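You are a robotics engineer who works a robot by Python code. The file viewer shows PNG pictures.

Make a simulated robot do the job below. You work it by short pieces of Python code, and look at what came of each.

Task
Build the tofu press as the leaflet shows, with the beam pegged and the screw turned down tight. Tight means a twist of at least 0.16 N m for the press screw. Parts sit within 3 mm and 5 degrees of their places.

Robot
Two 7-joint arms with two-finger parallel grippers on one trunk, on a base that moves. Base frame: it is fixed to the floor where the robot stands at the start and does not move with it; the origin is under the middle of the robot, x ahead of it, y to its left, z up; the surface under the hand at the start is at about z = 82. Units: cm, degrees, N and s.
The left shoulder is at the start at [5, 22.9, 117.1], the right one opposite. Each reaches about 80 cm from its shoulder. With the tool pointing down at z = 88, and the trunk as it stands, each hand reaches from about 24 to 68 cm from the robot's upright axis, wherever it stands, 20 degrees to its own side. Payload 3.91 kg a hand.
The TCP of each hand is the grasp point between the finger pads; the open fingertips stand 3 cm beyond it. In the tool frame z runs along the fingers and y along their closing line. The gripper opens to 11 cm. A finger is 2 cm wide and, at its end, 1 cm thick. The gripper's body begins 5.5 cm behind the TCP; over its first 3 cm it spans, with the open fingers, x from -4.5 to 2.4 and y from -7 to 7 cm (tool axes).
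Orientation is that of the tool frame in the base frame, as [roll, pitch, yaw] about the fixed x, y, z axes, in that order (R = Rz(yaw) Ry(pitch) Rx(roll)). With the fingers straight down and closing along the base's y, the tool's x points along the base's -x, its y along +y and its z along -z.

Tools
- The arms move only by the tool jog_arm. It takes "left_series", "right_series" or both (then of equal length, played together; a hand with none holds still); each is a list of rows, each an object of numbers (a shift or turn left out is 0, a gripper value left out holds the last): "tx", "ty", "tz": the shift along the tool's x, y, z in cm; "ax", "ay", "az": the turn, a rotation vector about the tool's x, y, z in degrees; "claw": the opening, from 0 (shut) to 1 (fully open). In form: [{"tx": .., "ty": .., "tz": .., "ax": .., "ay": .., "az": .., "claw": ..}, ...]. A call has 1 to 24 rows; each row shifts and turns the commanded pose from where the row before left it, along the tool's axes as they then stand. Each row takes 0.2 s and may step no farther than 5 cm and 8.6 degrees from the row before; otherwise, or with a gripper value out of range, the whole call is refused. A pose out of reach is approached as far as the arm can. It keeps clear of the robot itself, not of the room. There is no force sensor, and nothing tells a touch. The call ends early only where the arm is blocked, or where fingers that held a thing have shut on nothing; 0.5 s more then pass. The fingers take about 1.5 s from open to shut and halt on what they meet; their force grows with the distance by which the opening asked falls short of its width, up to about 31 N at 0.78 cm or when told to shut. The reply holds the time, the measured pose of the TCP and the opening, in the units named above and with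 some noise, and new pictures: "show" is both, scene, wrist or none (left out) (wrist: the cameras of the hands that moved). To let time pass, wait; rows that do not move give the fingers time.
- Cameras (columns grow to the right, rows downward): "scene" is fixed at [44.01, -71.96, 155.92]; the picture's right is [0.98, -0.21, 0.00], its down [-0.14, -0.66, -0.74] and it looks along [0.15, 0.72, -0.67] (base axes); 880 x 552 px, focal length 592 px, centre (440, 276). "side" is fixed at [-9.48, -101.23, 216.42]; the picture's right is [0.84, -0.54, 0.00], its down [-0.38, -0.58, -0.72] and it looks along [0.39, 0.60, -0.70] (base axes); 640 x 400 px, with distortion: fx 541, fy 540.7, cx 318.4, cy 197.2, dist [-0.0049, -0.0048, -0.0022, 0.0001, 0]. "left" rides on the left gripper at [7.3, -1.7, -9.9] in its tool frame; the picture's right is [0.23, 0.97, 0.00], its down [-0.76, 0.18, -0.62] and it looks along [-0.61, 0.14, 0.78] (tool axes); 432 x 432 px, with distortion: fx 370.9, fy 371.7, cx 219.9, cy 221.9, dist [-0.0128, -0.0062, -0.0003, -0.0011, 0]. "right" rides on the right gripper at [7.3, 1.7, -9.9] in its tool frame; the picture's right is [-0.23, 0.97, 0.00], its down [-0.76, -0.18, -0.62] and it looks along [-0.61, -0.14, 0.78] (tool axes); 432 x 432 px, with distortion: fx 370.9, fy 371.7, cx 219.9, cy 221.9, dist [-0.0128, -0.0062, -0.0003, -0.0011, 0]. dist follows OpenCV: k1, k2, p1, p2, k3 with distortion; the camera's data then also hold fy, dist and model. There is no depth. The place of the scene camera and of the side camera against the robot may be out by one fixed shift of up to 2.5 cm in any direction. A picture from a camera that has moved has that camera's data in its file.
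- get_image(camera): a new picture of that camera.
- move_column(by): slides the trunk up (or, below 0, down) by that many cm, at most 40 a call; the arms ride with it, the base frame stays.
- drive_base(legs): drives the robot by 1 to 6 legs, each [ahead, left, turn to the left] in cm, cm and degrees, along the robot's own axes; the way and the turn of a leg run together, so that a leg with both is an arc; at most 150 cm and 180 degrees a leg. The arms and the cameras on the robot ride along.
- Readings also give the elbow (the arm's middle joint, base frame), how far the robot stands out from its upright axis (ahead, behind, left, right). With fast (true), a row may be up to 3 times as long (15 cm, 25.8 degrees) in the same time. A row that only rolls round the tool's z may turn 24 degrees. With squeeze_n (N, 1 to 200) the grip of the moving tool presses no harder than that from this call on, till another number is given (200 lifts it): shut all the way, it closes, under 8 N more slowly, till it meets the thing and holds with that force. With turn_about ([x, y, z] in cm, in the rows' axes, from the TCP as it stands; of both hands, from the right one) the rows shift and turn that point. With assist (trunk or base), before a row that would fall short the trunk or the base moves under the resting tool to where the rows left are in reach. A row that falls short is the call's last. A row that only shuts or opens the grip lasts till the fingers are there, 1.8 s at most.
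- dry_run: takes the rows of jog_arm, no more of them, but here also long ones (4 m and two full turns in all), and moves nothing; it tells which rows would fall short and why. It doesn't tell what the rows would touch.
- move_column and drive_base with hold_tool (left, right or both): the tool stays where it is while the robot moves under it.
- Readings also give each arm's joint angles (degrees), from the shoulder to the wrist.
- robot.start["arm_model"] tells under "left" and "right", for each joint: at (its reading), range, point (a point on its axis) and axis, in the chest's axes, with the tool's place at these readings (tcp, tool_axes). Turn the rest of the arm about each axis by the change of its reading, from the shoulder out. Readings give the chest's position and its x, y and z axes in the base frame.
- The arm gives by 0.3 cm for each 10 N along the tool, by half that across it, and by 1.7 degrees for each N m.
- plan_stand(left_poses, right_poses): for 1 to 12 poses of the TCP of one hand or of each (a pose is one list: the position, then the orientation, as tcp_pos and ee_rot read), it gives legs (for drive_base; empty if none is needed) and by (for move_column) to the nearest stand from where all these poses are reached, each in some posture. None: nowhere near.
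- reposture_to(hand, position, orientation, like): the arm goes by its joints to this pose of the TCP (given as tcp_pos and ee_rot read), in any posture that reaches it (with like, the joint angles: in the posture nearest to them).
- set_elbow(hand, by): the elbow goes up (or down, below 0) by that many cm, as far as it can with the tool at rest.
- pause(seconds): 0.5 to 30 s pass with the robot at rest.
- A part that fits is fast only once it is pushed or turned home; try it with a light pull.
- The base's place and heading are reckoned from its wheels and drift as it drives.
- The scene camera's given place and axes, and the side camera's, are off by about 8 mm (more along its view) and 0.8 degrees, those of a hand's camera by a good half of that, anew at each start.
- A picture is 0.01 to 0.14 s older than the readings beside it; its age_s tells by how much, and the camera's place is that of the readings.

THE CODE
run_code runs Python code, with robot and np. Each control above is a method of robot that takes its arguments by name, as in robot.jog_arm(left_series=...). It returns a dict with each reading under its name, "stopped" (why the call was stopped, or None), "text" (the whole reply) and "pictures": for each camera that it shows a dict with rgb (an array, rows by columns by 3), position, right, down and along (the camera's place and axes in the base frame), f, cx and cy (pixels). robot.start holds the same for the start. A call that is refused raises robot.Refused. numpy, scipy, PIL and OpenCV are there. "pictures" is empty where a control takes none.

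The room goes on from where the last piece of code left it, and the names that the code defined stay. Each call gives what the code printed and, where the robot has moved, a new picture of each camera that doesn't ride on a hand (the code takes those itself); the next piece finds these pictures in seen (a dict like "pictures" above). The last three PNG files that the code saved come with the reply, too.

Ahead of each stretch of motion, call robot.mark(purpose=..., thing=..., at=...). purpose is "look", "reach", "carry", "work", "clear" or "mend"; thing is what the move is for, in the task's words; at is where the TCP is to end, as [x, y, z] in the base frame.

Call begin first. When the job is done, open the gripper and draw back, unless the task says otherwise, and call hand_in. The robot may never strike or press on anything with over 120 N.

Request:
begin()

```text
The code runs in /workdir/runs/start0.
t: 0.0
left_tcp_pos: [28.29, 21.16, 114.4]
left_ee_rot: [180.0, 0.1, 180.0]
left_width: 11.03
left_joint angles: [-13.4, 130.7, 42.5, 132.1, -45.4, 79.5, -121.9]
left_elbow: [11.55, 45.45, 137.35]
right_tcp_pos: [40.5, -9.9, 113.3]
right_ee_rot: [-179.9, -0.1, 180.0]
right_width: 11.0
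right_joint angles: [102.4, 31.3, -76.9, 104.1, -74.4, 106.0, -103.7]
right_elbow: [31.93, -37.27, 123.76]
trunk travel left (down, up): [-39.1, 11.2]
robot x, y, heading: [0.05, -0.1, -0.1]
stands out: [45.0, 29.5, 52.6, 43.6]
chest position: [-0.01, -0.0, 117.1]
chest axes: [[1.0, 0.0, 0.0], [0.0, 1.0, 0.0], [0.0, 0.0, 1.0]]
at 0 s; pictures: scene, side
```

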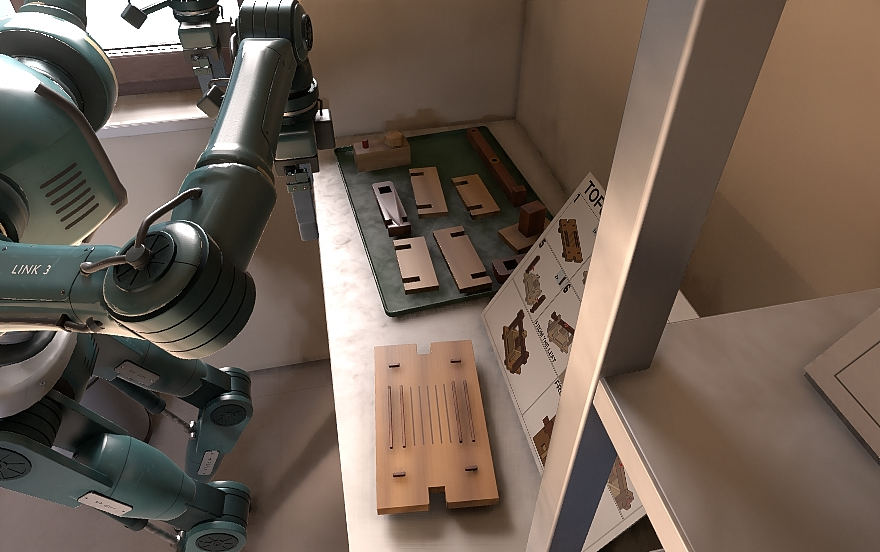

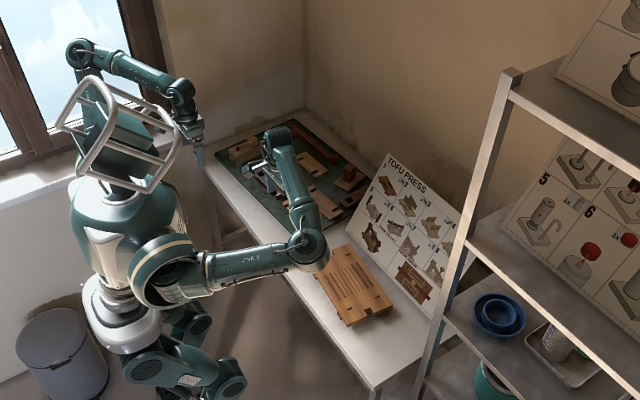

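```python
from PIL import Image
import cv2, json
print(robot.start.keys())
print(robot.start['text'])
print(robot.start['arm_model'])
P={}
for c in ['scene','side','left','right']:
    r=robot.get_image(camera=c)
    p=r['pictures'][c]; P[c]=p
    print(c,{k:v for k,v in p.items() if k!='rgb'})
    Image.fromarray(p['rgb']).save(f'{c}0.png')
def crop(p,box,s,name):
    im=Image.fromarray(p['rgb'] if isinstance(p,dict) else p).crop(box)
    im=im.resize((int(im.width*s),int(im.height*s)),Image.LANCZOS); im.save(name)
crop(P['left'],(0,0,432,432),2,'a.png')
crop(P['right'],(0,0,432,432),2,'b.png')
crop(P['side'],(335,140,475,330),6,'c.png')
```

```text
dict_keys(['stopped', 'text', 't', 'left_tcp_pos', 'left_ee_rot', 'left_width', 'left_joint angles', 'left_elbow', 'right_tcp_pos', 'right_ee_rot', 'right_width', 'right_joint angles', 'right_elbow', 'trunk travel left (down, up)', 'robot x, y, heading', 'stands out', 'chest position', 'chest axes', 'pictures', 'arm_model'])
t: 0.0
left_tcp_pos: [28.29, 21.16, 114.4]
left_ee_rot: [180.0, 0.1, 180.0]
left_width: 11.03
left_joint angles: [-13.4, 130.7, 42.5, 132.1, -45.4, 79.5, -121.9]
left_elbow: [11.55, 45.45, 137.35]
right_tcp_pos: [40.5, -9.9, 113.3]
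right_ee_rot: [-179.9, -0.1, 180.0]
right_width: 11.0
right_joint angles: [102.4, 31.3, -76.9, 104.1, -74.4, 106.0, -103.7]
right_elbow: [31.93, -37.27, 123.76]
trunk travel left (down, up): [-39.1, 11.2]
robot x, y, heading: [0.05, -0.1, -0.1]
stands out: [45.0, 29.5, 52.6, 43.6]
chest position: [-0.01, -0.0, 117.1]
chest axes: [[1.0, 0.0, 0.0], [0.0, 1.0, 0.0], [0.0, 0.0, 1.0]]
{'left': {'at': [-13.42, 130.67, 42.49, 132.07, -45.41, 79.51, -121.9], 'range': [[-66.0, 170.0], [-23.0, 147.0], [-147.0, 147.0], [2.0, 144.0], [-164.0, 164.0], [-115.0, 115.0], [-172.0, 172.0]], 'point': [[5.0, 16.46, 0.0], [5.0, 22.9, 0.0], [6.41, 29.95, 5.9], [11.36, 45.53, 20.31], [17.69, 38.05, 19.94], [28.29, 21.02, 16.23], [28.28, 21.01, 10.73]], 'axis': [[0.0, -1.0, 0.0], [0.9727, 0.0, -0.232], [-0.1512, -0.7584, -0.634], [0.5273, 0.4806, -0.7007], [-0.5194, 0.835, 0.1818], [0.8491, 0.5283, -0.0007], [0.0005, 0.0006, 1.0]], 'slides': [False, False, False, False, False, False, False], 'tcp': [28.28, 21.01, -2.77], 'tool_axes': [[-1.0, 0.0002, 0.0005], [0.0002, 1.0, -0.0006], [-0.0005, -0.0006, -1.0]]}, 'right': {'at': [102.37, 31.29, -76.87, 104.11, -74.42, 105.97, -103.69], 'range': [[-66.0, 170.0], [-23.0, 147.0], [-147.0, 147.0], [2.0, 144.0], [-164.0, 164.0], [-115.0, 115.0], [-172.0, 172.0]], 'point': [[5.0, -16.46, 0.0], [5.0, -22.9, 0.0], [12.76, -27.73, 1.7], [31.77, -37.34, 6.34], [35.8, -28.98, 9.5], [40.46, -9.93, 15.12], [40.46, -9.93, 9.62]], 'axis': [[0.0, -1.0, 0.0], [0.2142, 0.0, -0.9768], [0.8347, -0.5194, 0.1831], [-0.3238, -0.1941, 0.926], [0.2286, 0.9337, 0.2756], [-0.9713, 0.2377, 0.0002], [-0.0001, 0.0005, -1.0]], 'slides': [False, False, False, False, False, False, False], 'tcp': [40.46, -9.92, -3.88], 'tool_axes': [[-1.0, 0.0011, 0.0001], [0.0011, 1.0, 0.0005], [-0.0001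, 0.0005, -1.0]]}}
scene {'position': array([ 44.01, -71.96, 155.92]), 'right': array([ 0.9779, -0.2091,  0.    ]), 'down': array([-0.1409, -0.6589, -0.7389]), 'along': array([ 0.1545,  0.7226, -0.6738]), 'f': 591.6, 'cx': 440.0, 'cy': 276.0, 'age_s': 0.036}
side {'position': array([  -9.48, -101.23,  216.42]), 'right': array([ 0.8407, -0.5415,  0.    ]), 'down': array([-0.3766, -0.5846, -0.7186]), 'along': array([ 0.3892,  0.6041, -0.6954]), 'f': 541.0, 'cx': 318.4, 'cy': 197.2, 'fy': 540.7, 'dist': array([-0.0049, -0.0048, -0.0022,  0.0001,  0.    ]), 'model': 'radial', 'age_s': 0.026}
left {'position': array([ 20.97,  19.27, 124.34]), 'right': array([-2.273e-01,  9.738e-01, -3.000e-04]), 'down': array([0.7618, 0.1781, 0.6228]), 'along': array([ 0.6065,  0.1413, -0.7823]), 'f': 370.9, 'cx': 219.9, 'cy': 221.9, 'fy': 371.7, 'dist': array([-0.0128, -0.0062, -0.0003, -0.0011,  0.    ]), 'model': 'radial', 'age_s': 0.04}
right {'position': array([ 33.09,  -8.03, 123.09]), 'right': array([ 2.298e-01,  9.733e-01, -2.000e-04]), 'down': array([ 0.7624, -0.1798,  0.6217]), 'along': array([ 0.605 , -0.1429, -0.7833]), 'f': 370.9, 'cx': 219.9, 'cy': 221.9, 'fy': 371.7, 'dist': array([-0.0128, -0.0062, -0.0003, -0.0011,  0.    ]), 'model': 'radial', 'age_s': 0.045}
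at 0 s; pictures: a.png, b.png, c.png
```

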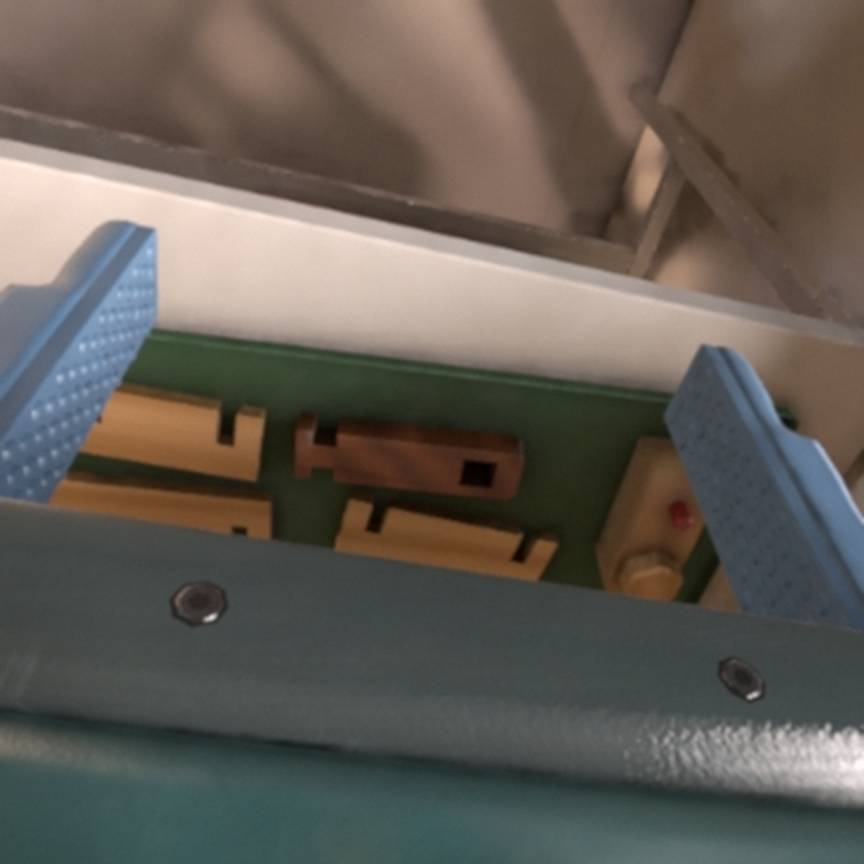

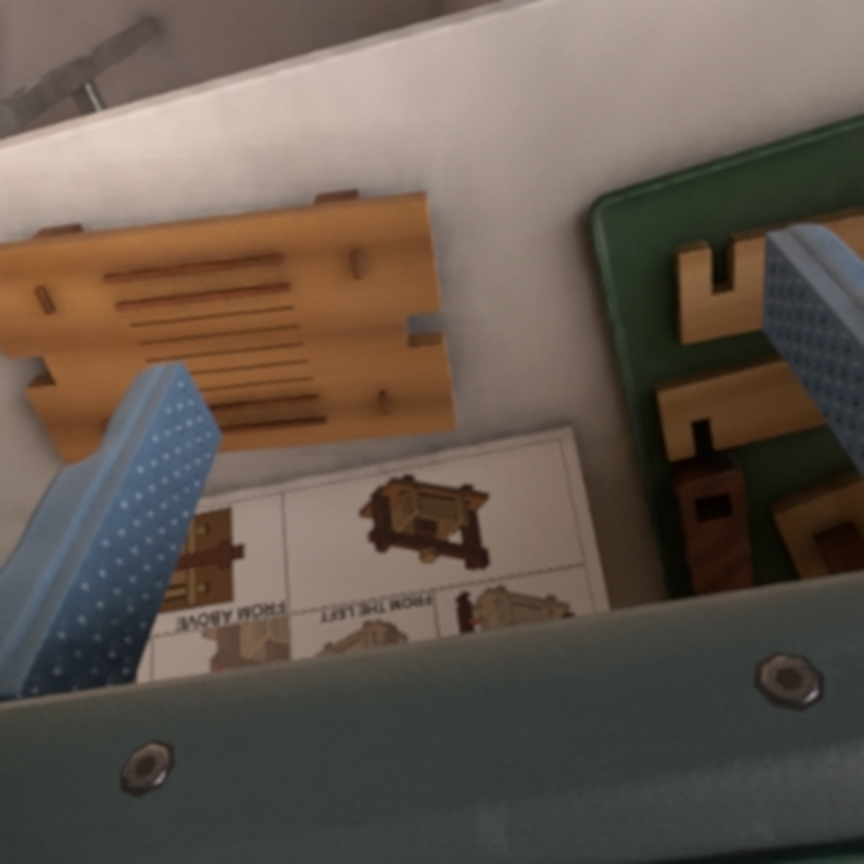

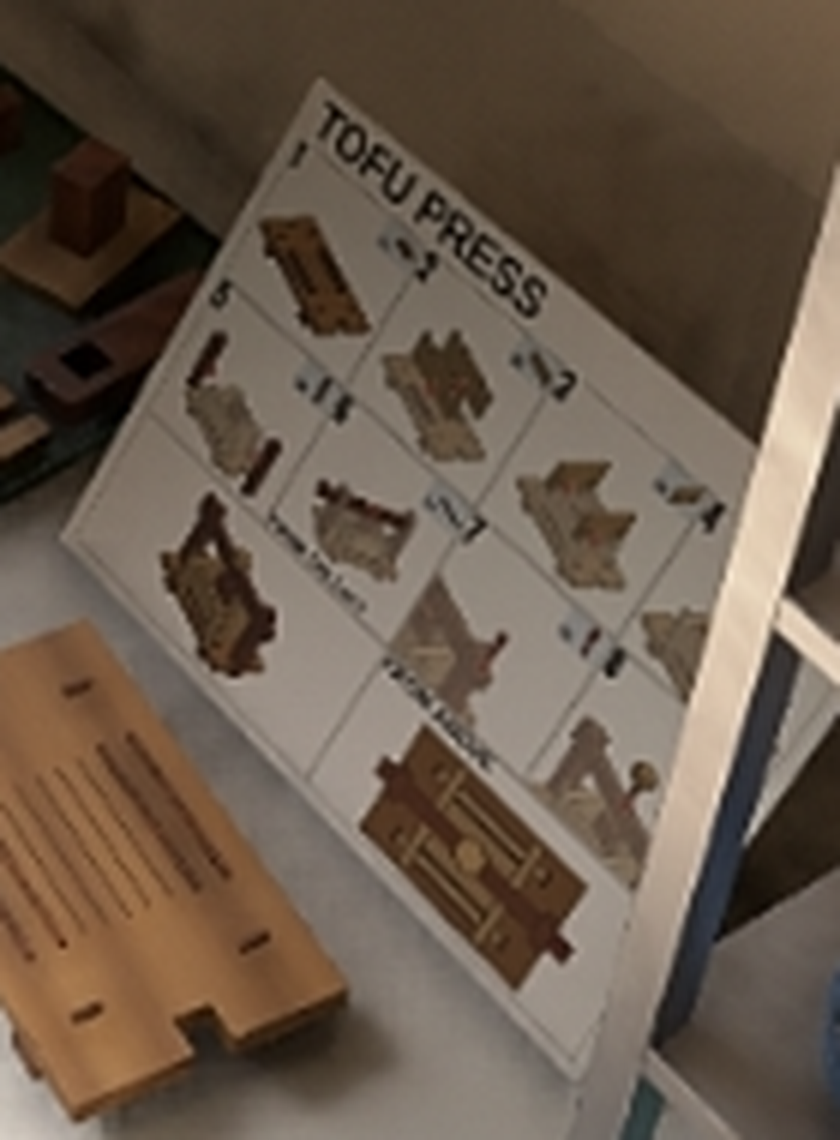

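```python
def avg(c,n=6):
    ims=[]
    for i in range(n):
        p=robot.get_image(camera=c)['pictures'][c]; ims.append(p['rgb'].astype(float))
    q=dict(p); q['rgb']=np.clip(np.mean(ims,0),0,255).astype(np.uint8); return q
S0=avg('scene',8); D0=avg('side',8); L0=avg('left'); R0=avg('right')
def gam(p,g=0.7):
    a=p['rgb'] if isinstance(p,dict) else p
    return (255*(a/255.)**g).astype(np.uint8)
crop(gam(S0),(325,110,565,330),5,'a.png')
crop(gam(S0),(360,325,520,530),5,'b.png')
crop(gam(S0),(470,160,660,552),3,'c.png')
```

```text
at 0 s; pictures: a.png, b.png, c.png
```

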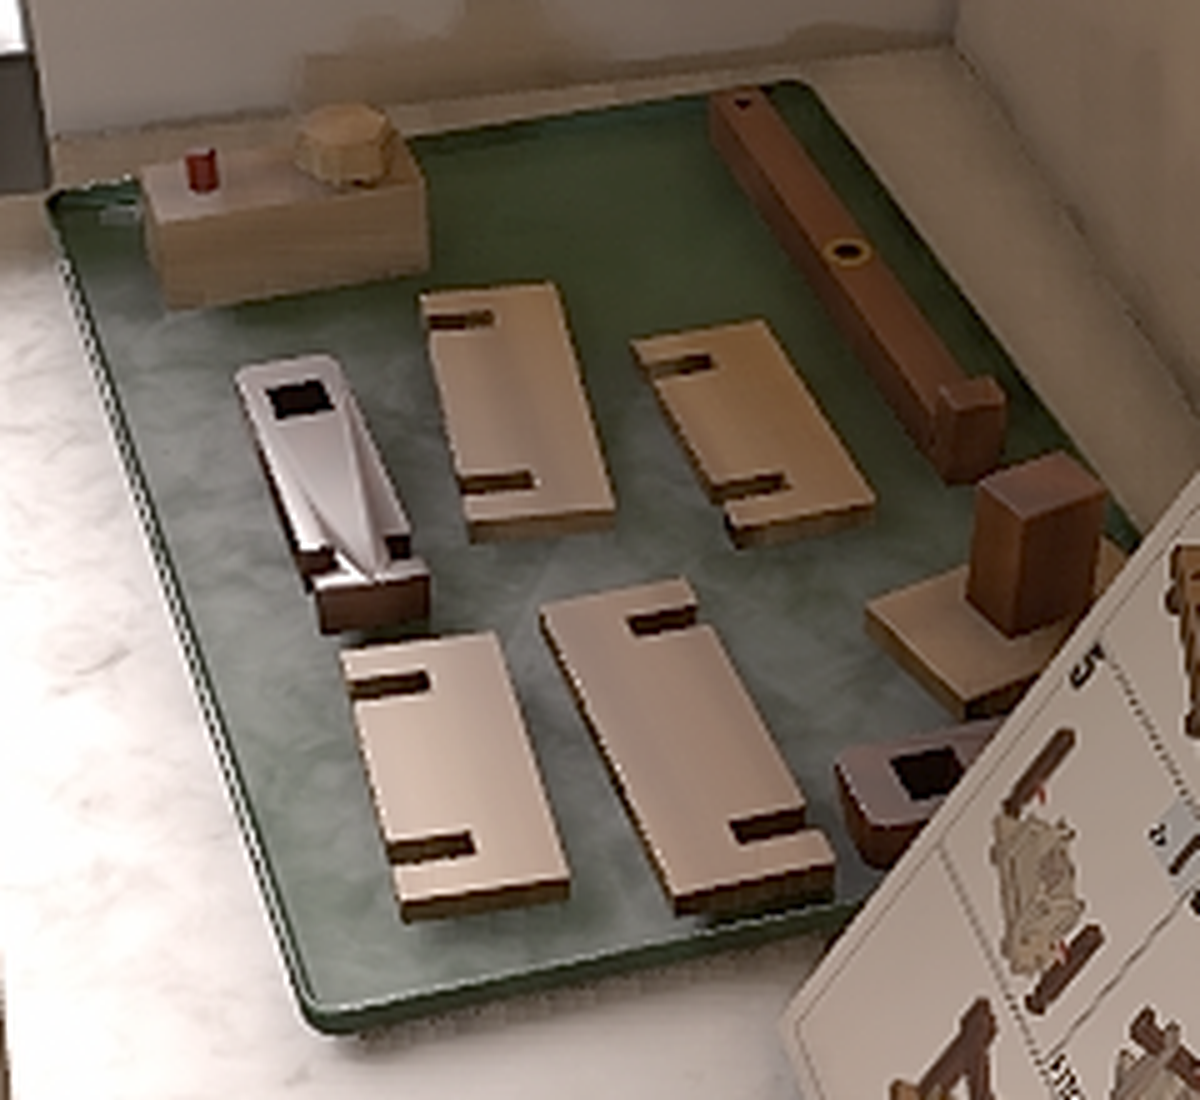

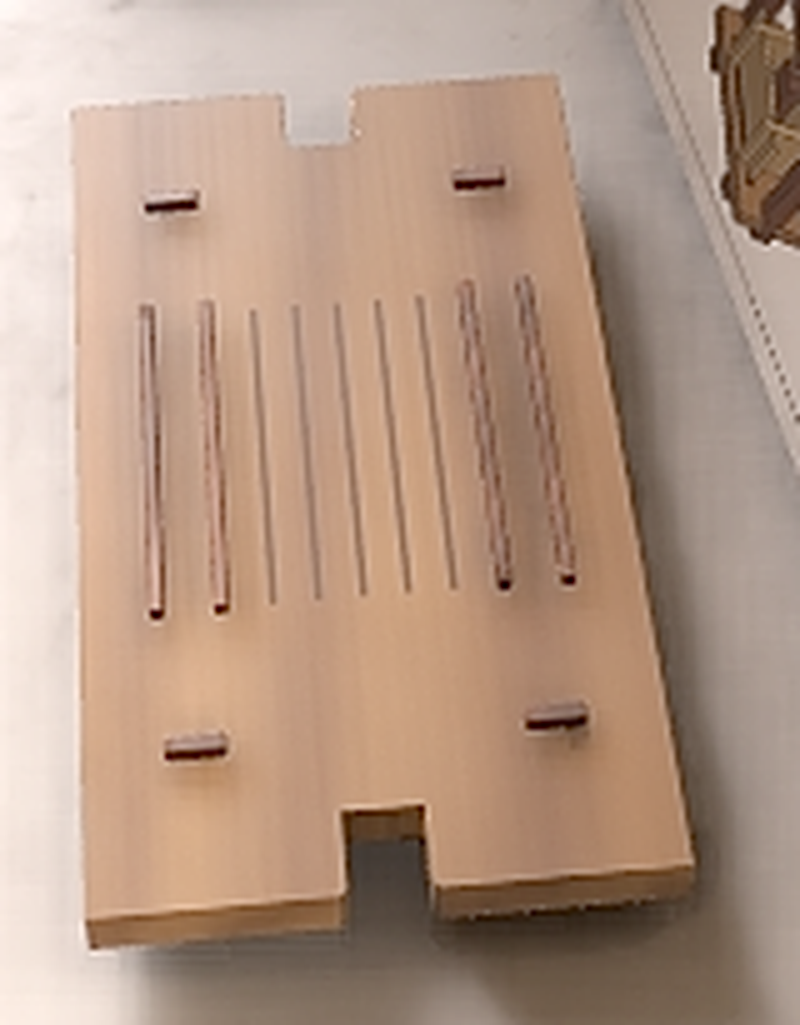

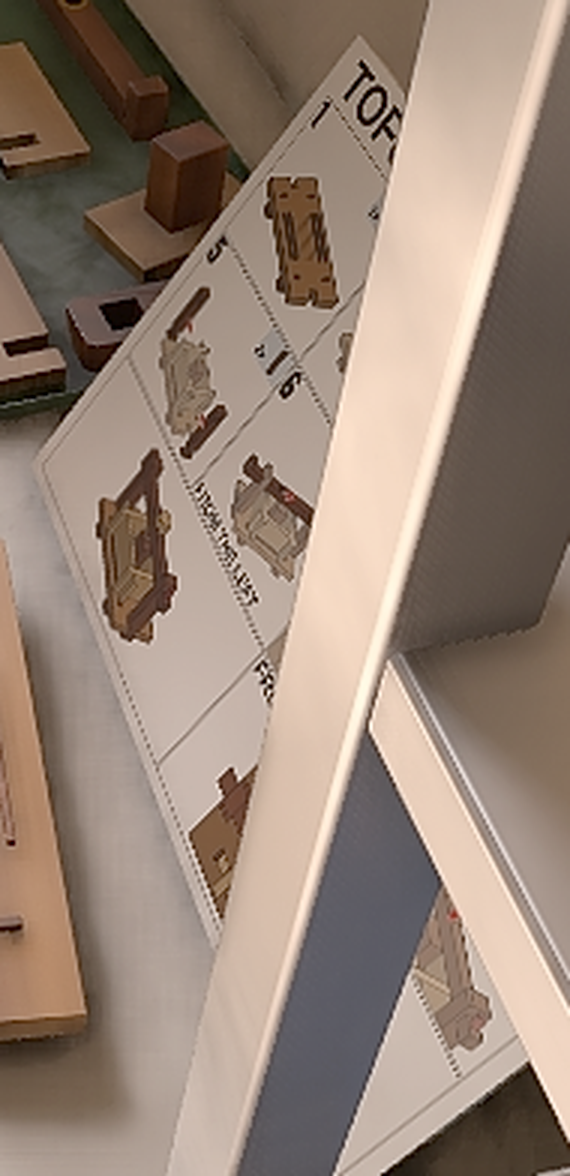

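```python
from scipy.spatial.transform import Rotation as Rot
from PIL import ImageDraw
np.set_printoptions(precision=2,suppress=True,linewidth=150)
def KD(p):
    K=np.array([[p['f'],0,p['cx']],[0,p.get('fy',p['f']),p['cy']],[0,0,1.]])
    return K,np.array(p.get('dist',np.zeros(5)),float)
def camR(p):
    M=np.array([p['right'],p['down'],p['along']],float).T
    u,s,vt=np.linalg.svd(M); return u@vt
def ray(p,uv):
    K,D=KD(p)
    n=cv2.undistortPoints(np.array(uv,float).reshape(-1,1,2),K,D).reshape(-1,2)
    d=np.c_[n,np.ones(len(n))]@camR(p).T
    d/=np.linalg.norm(d,axis=1,keepdims=True)
    return d if np.ndim(uv)>1 else d[0]
def onz(p,uv,z):
    d=ray(p,uv); o=np.array(p['position'])
    if d.ndim==1: return o+d*(z-o[2])/d[2]
    return o+d*((z-o[2])/d[:,2])[:,None]
def proj(p,X):
    X=np.array(X,float); sh=X.shape
    c=(X.reshape(-1,3)-p['position'])@camR(p)
    K,D=KD(p)
    z=np.where(c[:,2]>1e-3,c[:,2],1e-3)
    x=c[:,0]/z;y=c[:,1]/z;r2=np.minimum(x*x+y*y,2)
    k=1+D[0]*r2+D[1]*r2*r2
    xd=x*k+2*D[2]*x*y+D[3]*(r2+2*x*x); yd=y*k+D[2]*(r2+2*y*y)+2*D[3]*x*y
    return np.c_[K[0,0]*xd+K[0,2],K[1,1]*yd+K[1,2]].reshape(sh[:-1]+(2,))
def tri(obs):
    A=np.zeros((3,3));b=np.zeros(3)
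    for p,uv in obs:
        d=ray(p,uv);M=np.eye(3)-np.outer(d,d);A+=M;b+=M@p['position']
    X=np.linalg.solve(A,b)
    return X,[np.round(proj(p,X)-uv,1) for p,uv in obs]
def ortho(p,z,xr,yr,s,name=None,g=0.7,grid=5):
    # picture: up = +x, left = +y
    xs=xr[1]-(np.arange(int((xr[1]-xr[0])*s))+.5)/s; ys=yr[1]-(np.arange(int((yr[1]-yr[0])*s))+.5)/s
    Y,X=np.meshgrid(ys,xs)
    uv=proj(p,np.dstack([X,Y,np.full_like(X,z)])).astype(np.float32)
    im=cv2.remap(gam(p,g),uv[...,0],uv[...,1],cv2.INTER_CUBIC)
    if name is None: return im
    I=Image.fromarray(im); d=ImageDraw.Draw(I,'RGBA')
    for x in np.arange(np.ceil(xr[0]/grid)*grid,xr[1],grid):
        v=(xr[1]-x)*s; d.line([(0,v),(I.width,v)],fill=(0,255,255,70)); d.text((2,v),f'{x:g}',fill=(255,255,0))
    for y in np.arange(np.ceil(yr[0]/grid)*grid,yr[1],grid):
        u=(yr[1]-y)*s; d.line([(u,0),(u,I.height)],fill=(0,255,255,70)); d.text((u+2,2),f'{y:g}',fill=(255,255,0))
    I.save(name)
# base board corners
print(tri([(S0,(374.2,346.2)),(R0,(213,96.3))]))
print(tri([(S0,(470.7,339.5)),(R0,(227.5,214))]))
print(tri([(S0,(481.5,313.5)),(R0,(285.5,213))]))
print('leaflet', tri([(S0,(481.5,313.5)),(D0,(345,229.5))]), tri([(S0,(589.5,171.5)),(D0,(388,152.5))]))
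ortho(S0,83.5,(35,90),(-35,60),14,'a.png')
ortho(R0,83.5,(35,90),(-35,60),14,'b.png')
ortho(L0,83.5,(35,90),(-35,60),14,'c.png')
```

```text
(array([ 46.17, -11.56,  86.71]), [array([-2.9,  1.9]), array([2.6, 4.8])])
(array([ 61.02, -13.33,  86.49]), [array([-2.5,  2.7]), array([2.5, 3.9])])
(array([64.76, -6.07, 83.89]), [array([-2.7,  3.5]), array([3.1, 4.6])])
leaflet (array([67.56,  1.21, 76.88]), [array([ 0.1, -0.4]), array([-0. ,  0.2])]) (array([ 83.16,   0.67, 105.47]), [array([-1.8,  1.6]), array([ 0.7, -0.9])])
at 0 s; pictures: a.png, b.png, c.png
```

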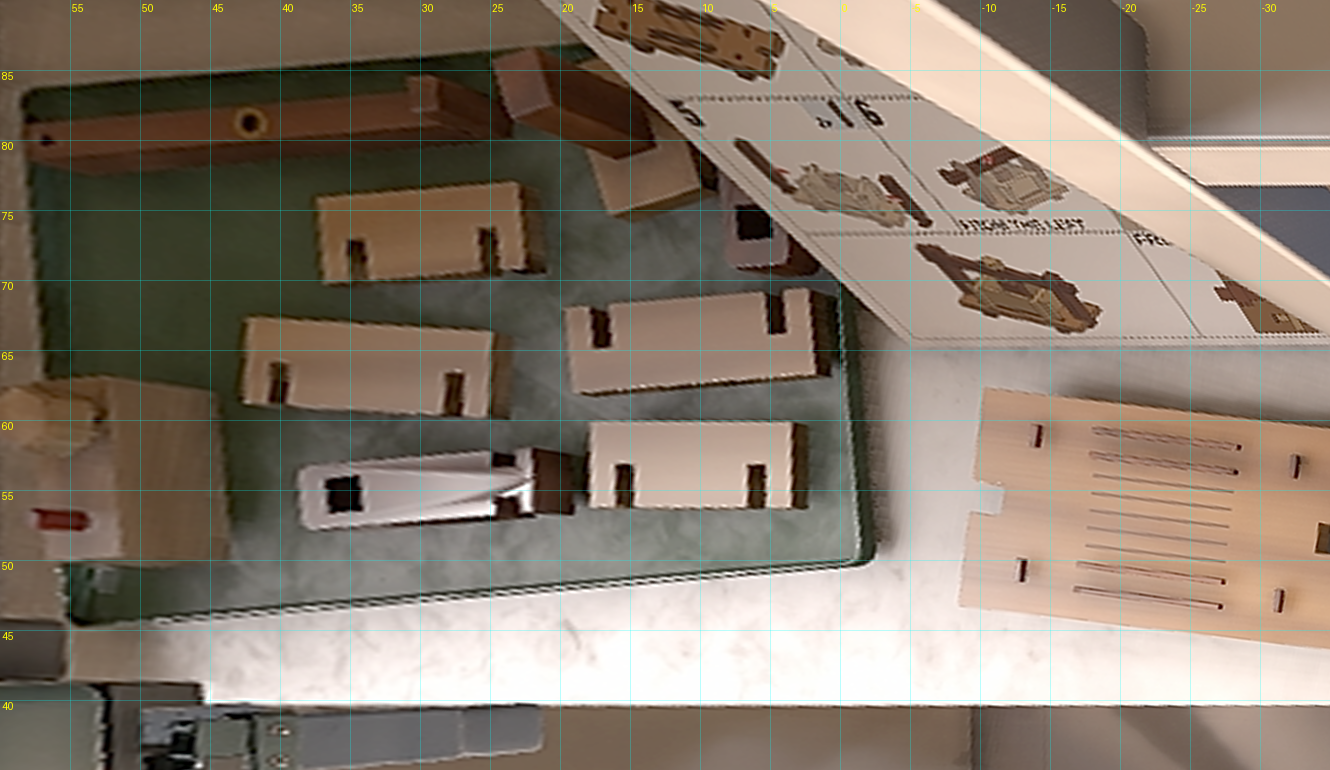

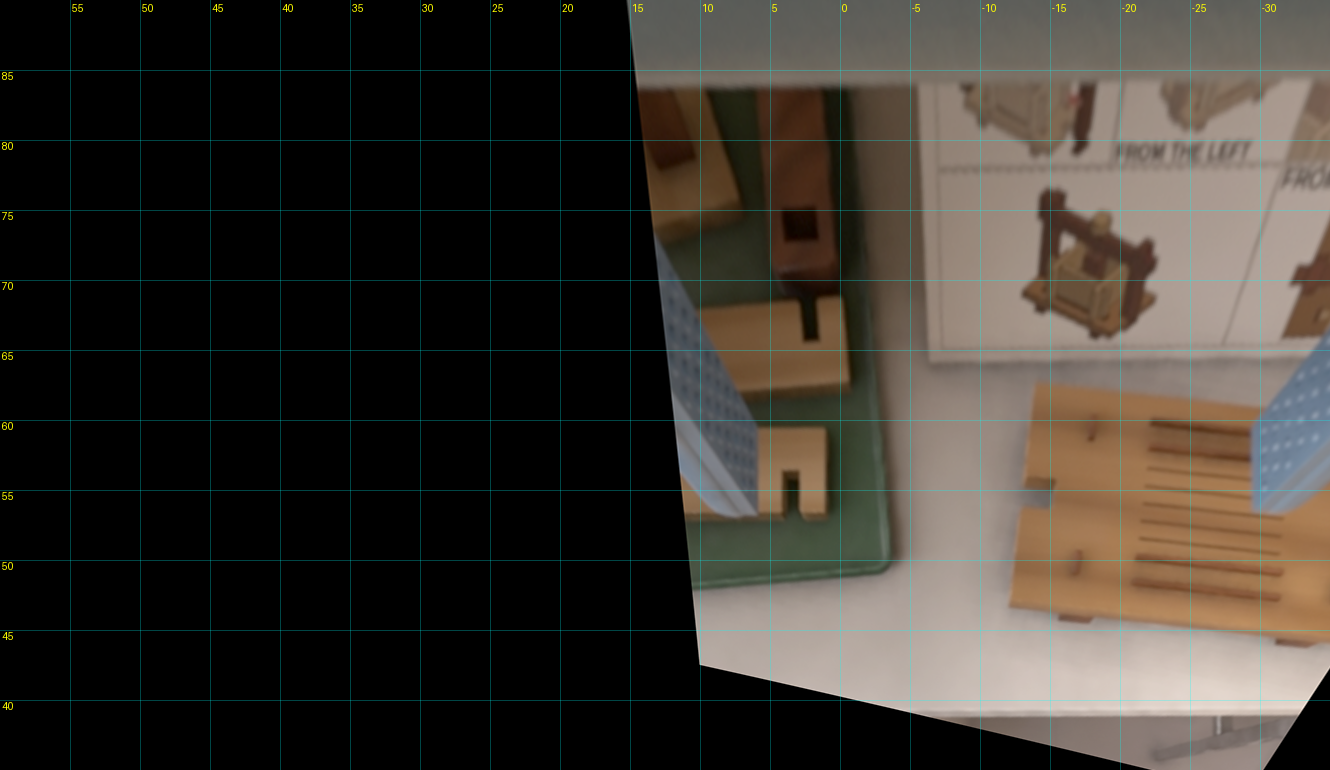

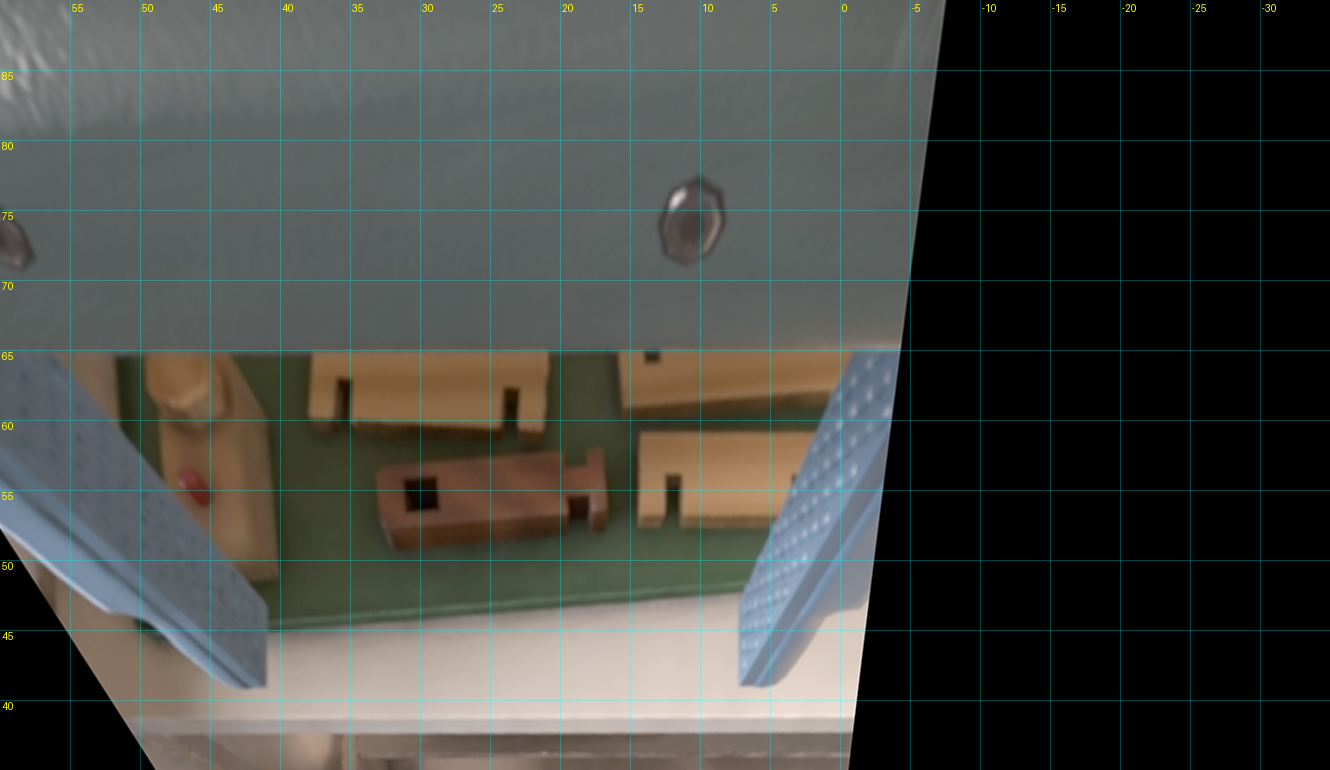

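```python
import time
t0=time.time()
rs=[robot.get_image(camera='right') for i in range(20)]
print(time.time()-t0)
print(rs[0].keys()); print(rs[0]['text'])
for k in ['right_tcp_pos','right_ee_rot','left_tcp_pos','right_joint angles','right_width','chest position']:
    if k in rs[0]:
        a=np.array([r[k] for r in rs]); print(k,np.round(a.mean(0),3),np.round(a.std(0),3))
a=np.array([r['pictures']['right']['position'] for r in rs]); print(a.mean(0),a.std(0))
a=np.array([r['pictures']['right']['along'] for r in rs]); print(a.mean(0),a.std(0)*57.3)
D0=avg('side',20)
src=np.float32([[335+320/6,140+78/6],[335+62/6,140+538/6],[335+578/6,140+1083/6],[492,238]])
H=cv2.getPerspectiveTransform(src,np.float32([[0,0],[0,900],[1200,900],[1200,0]]))
Image.fromarray(cv2.warpPerspective(gam(D0),H,(1200,900),flags=cv2.INTER_CUBIC)).save('a.png')
crop(gam(D0),(190,90,520,400),4,'b.png')
```

```text
3.707132339477539
dict_keys(['stopped', 'text', 'taken', 'pictures'])
taken
[ 33.09  -8.03 123.09] [0. 0. 0.]
[ 0.61 -0.14 -0.78] [0. 0. 0.]
at 0 s; pictures: a.png, b.png
```

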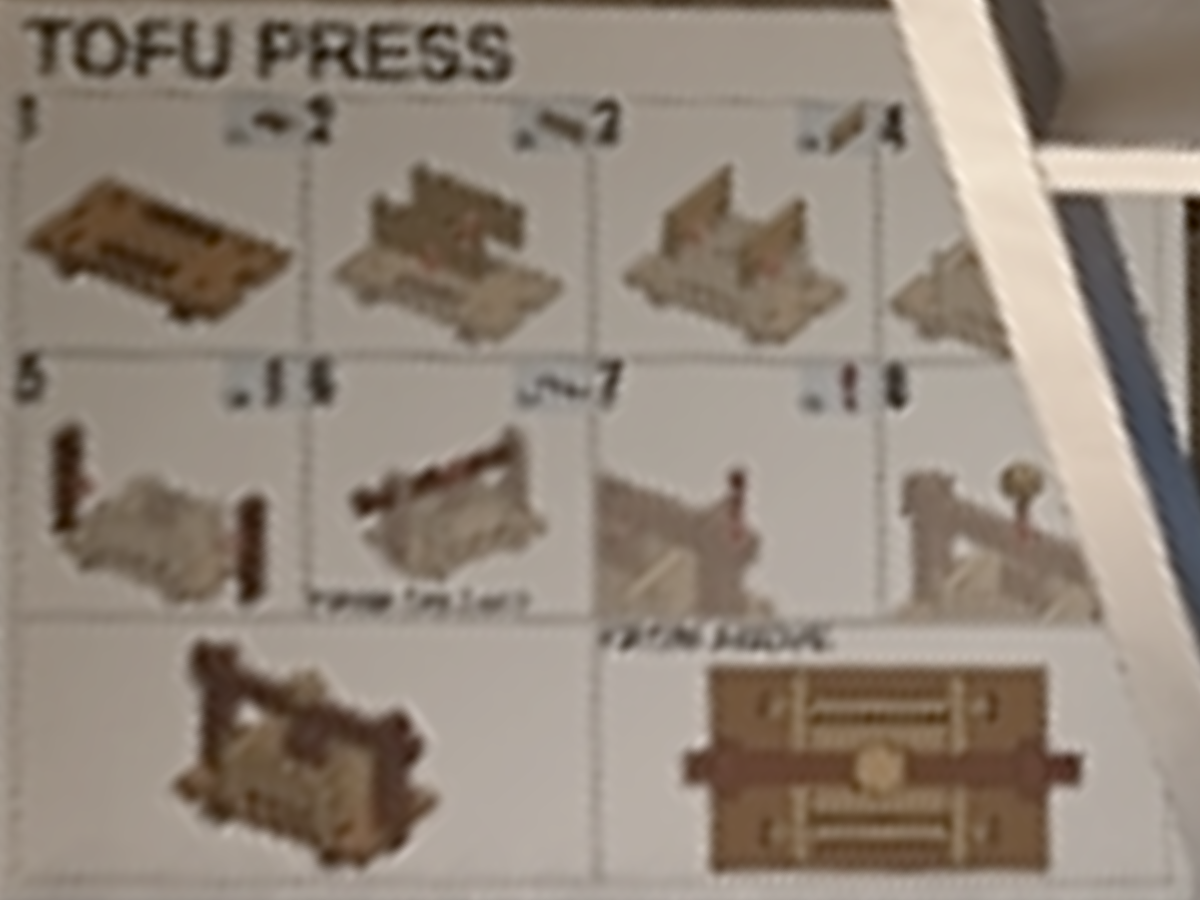

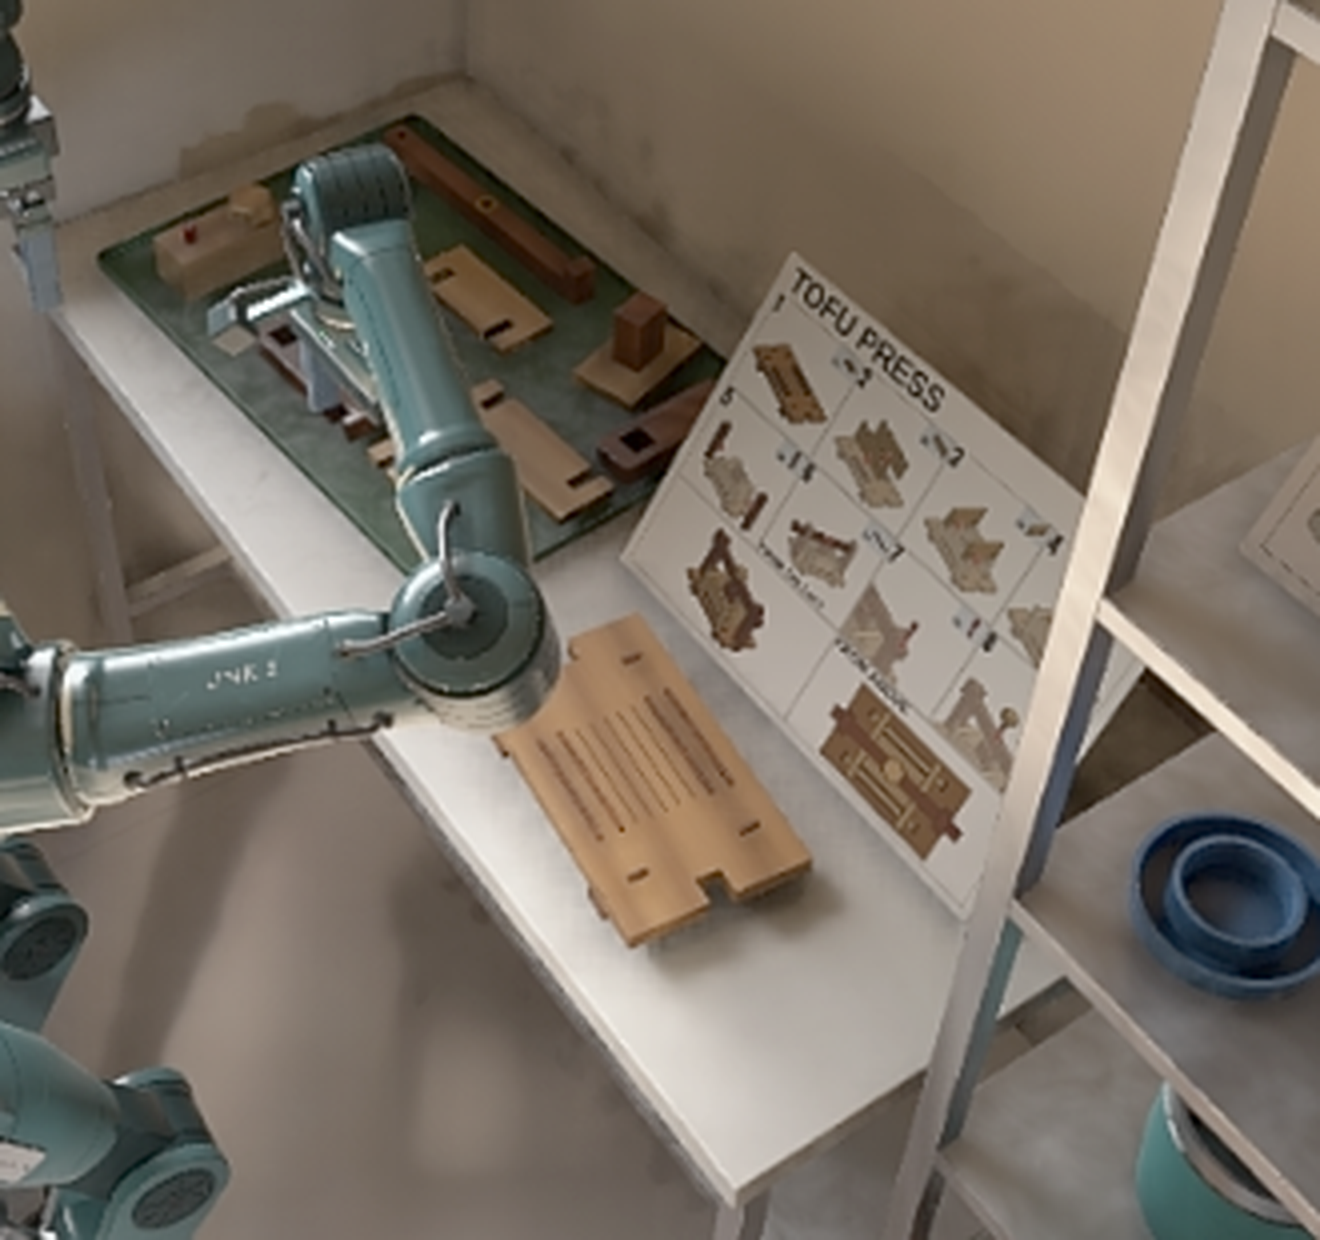

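```python
def ony(p,uv,y):
    d=ray(p,uv);o=p['position'];return o+d*(y-o[1])/d[1]
print('ring',ony(S0,(78,345),0),'chest',ony(S0,(128,200),0))
print('knee R',tri([(S0,(232,497)),(D0,(229,377))]),'knee L',tri([(S0,(232,383)),(D0,(197,320))]))
print('shelf post top',tri([(S0,(604,378)),(D0,(465,236))]))
print('table corner',onz(D0,(190+735/4,90+1197/4),82),onz(S0,(516,119),82))
print(robot.plan_stand(left_poses=[[79,12,88,180,0,180],[78,3,86,180,0,180],[80,30,86,180,0,180],[52,44,92,180,0,180],[54,-10,100,180,0,180]],right_poses=[[52,-24,92,180,0,180],[50,-40,100,180,0,180]])['text'])
crop(gam(S0),(0,0,440,552),2,'a.png')
crop(gam(D0),(30,20,330,400),3,'b.png')
```

```text
ring [ 1.2   0.   85.23] chest [ 17.1    0.   110.52]
knee R (array([14.26, -5.47, 39.06]), [array([-0.2,  5.3]), array([-1. , -2.8])]) knee L (array([14.07, 19.54, 44.25]), [array([-1.4,  7.4]), array([-0.6, -4.6])])
shelf post top (array([ 55.85, -55.54, 133.06]), [array([  1.6, -12.4]), array([0.4, 2.9])])
table corner [ 38.72 -53.16  82.  ] [93.14 62.75 82.  ]
legs: [[22.5, 0.0, 0.0], [0.0, 0.0, -15.0]]
by: 0.0
at 0 s; pictures: scene, side, a.png, b.png
```

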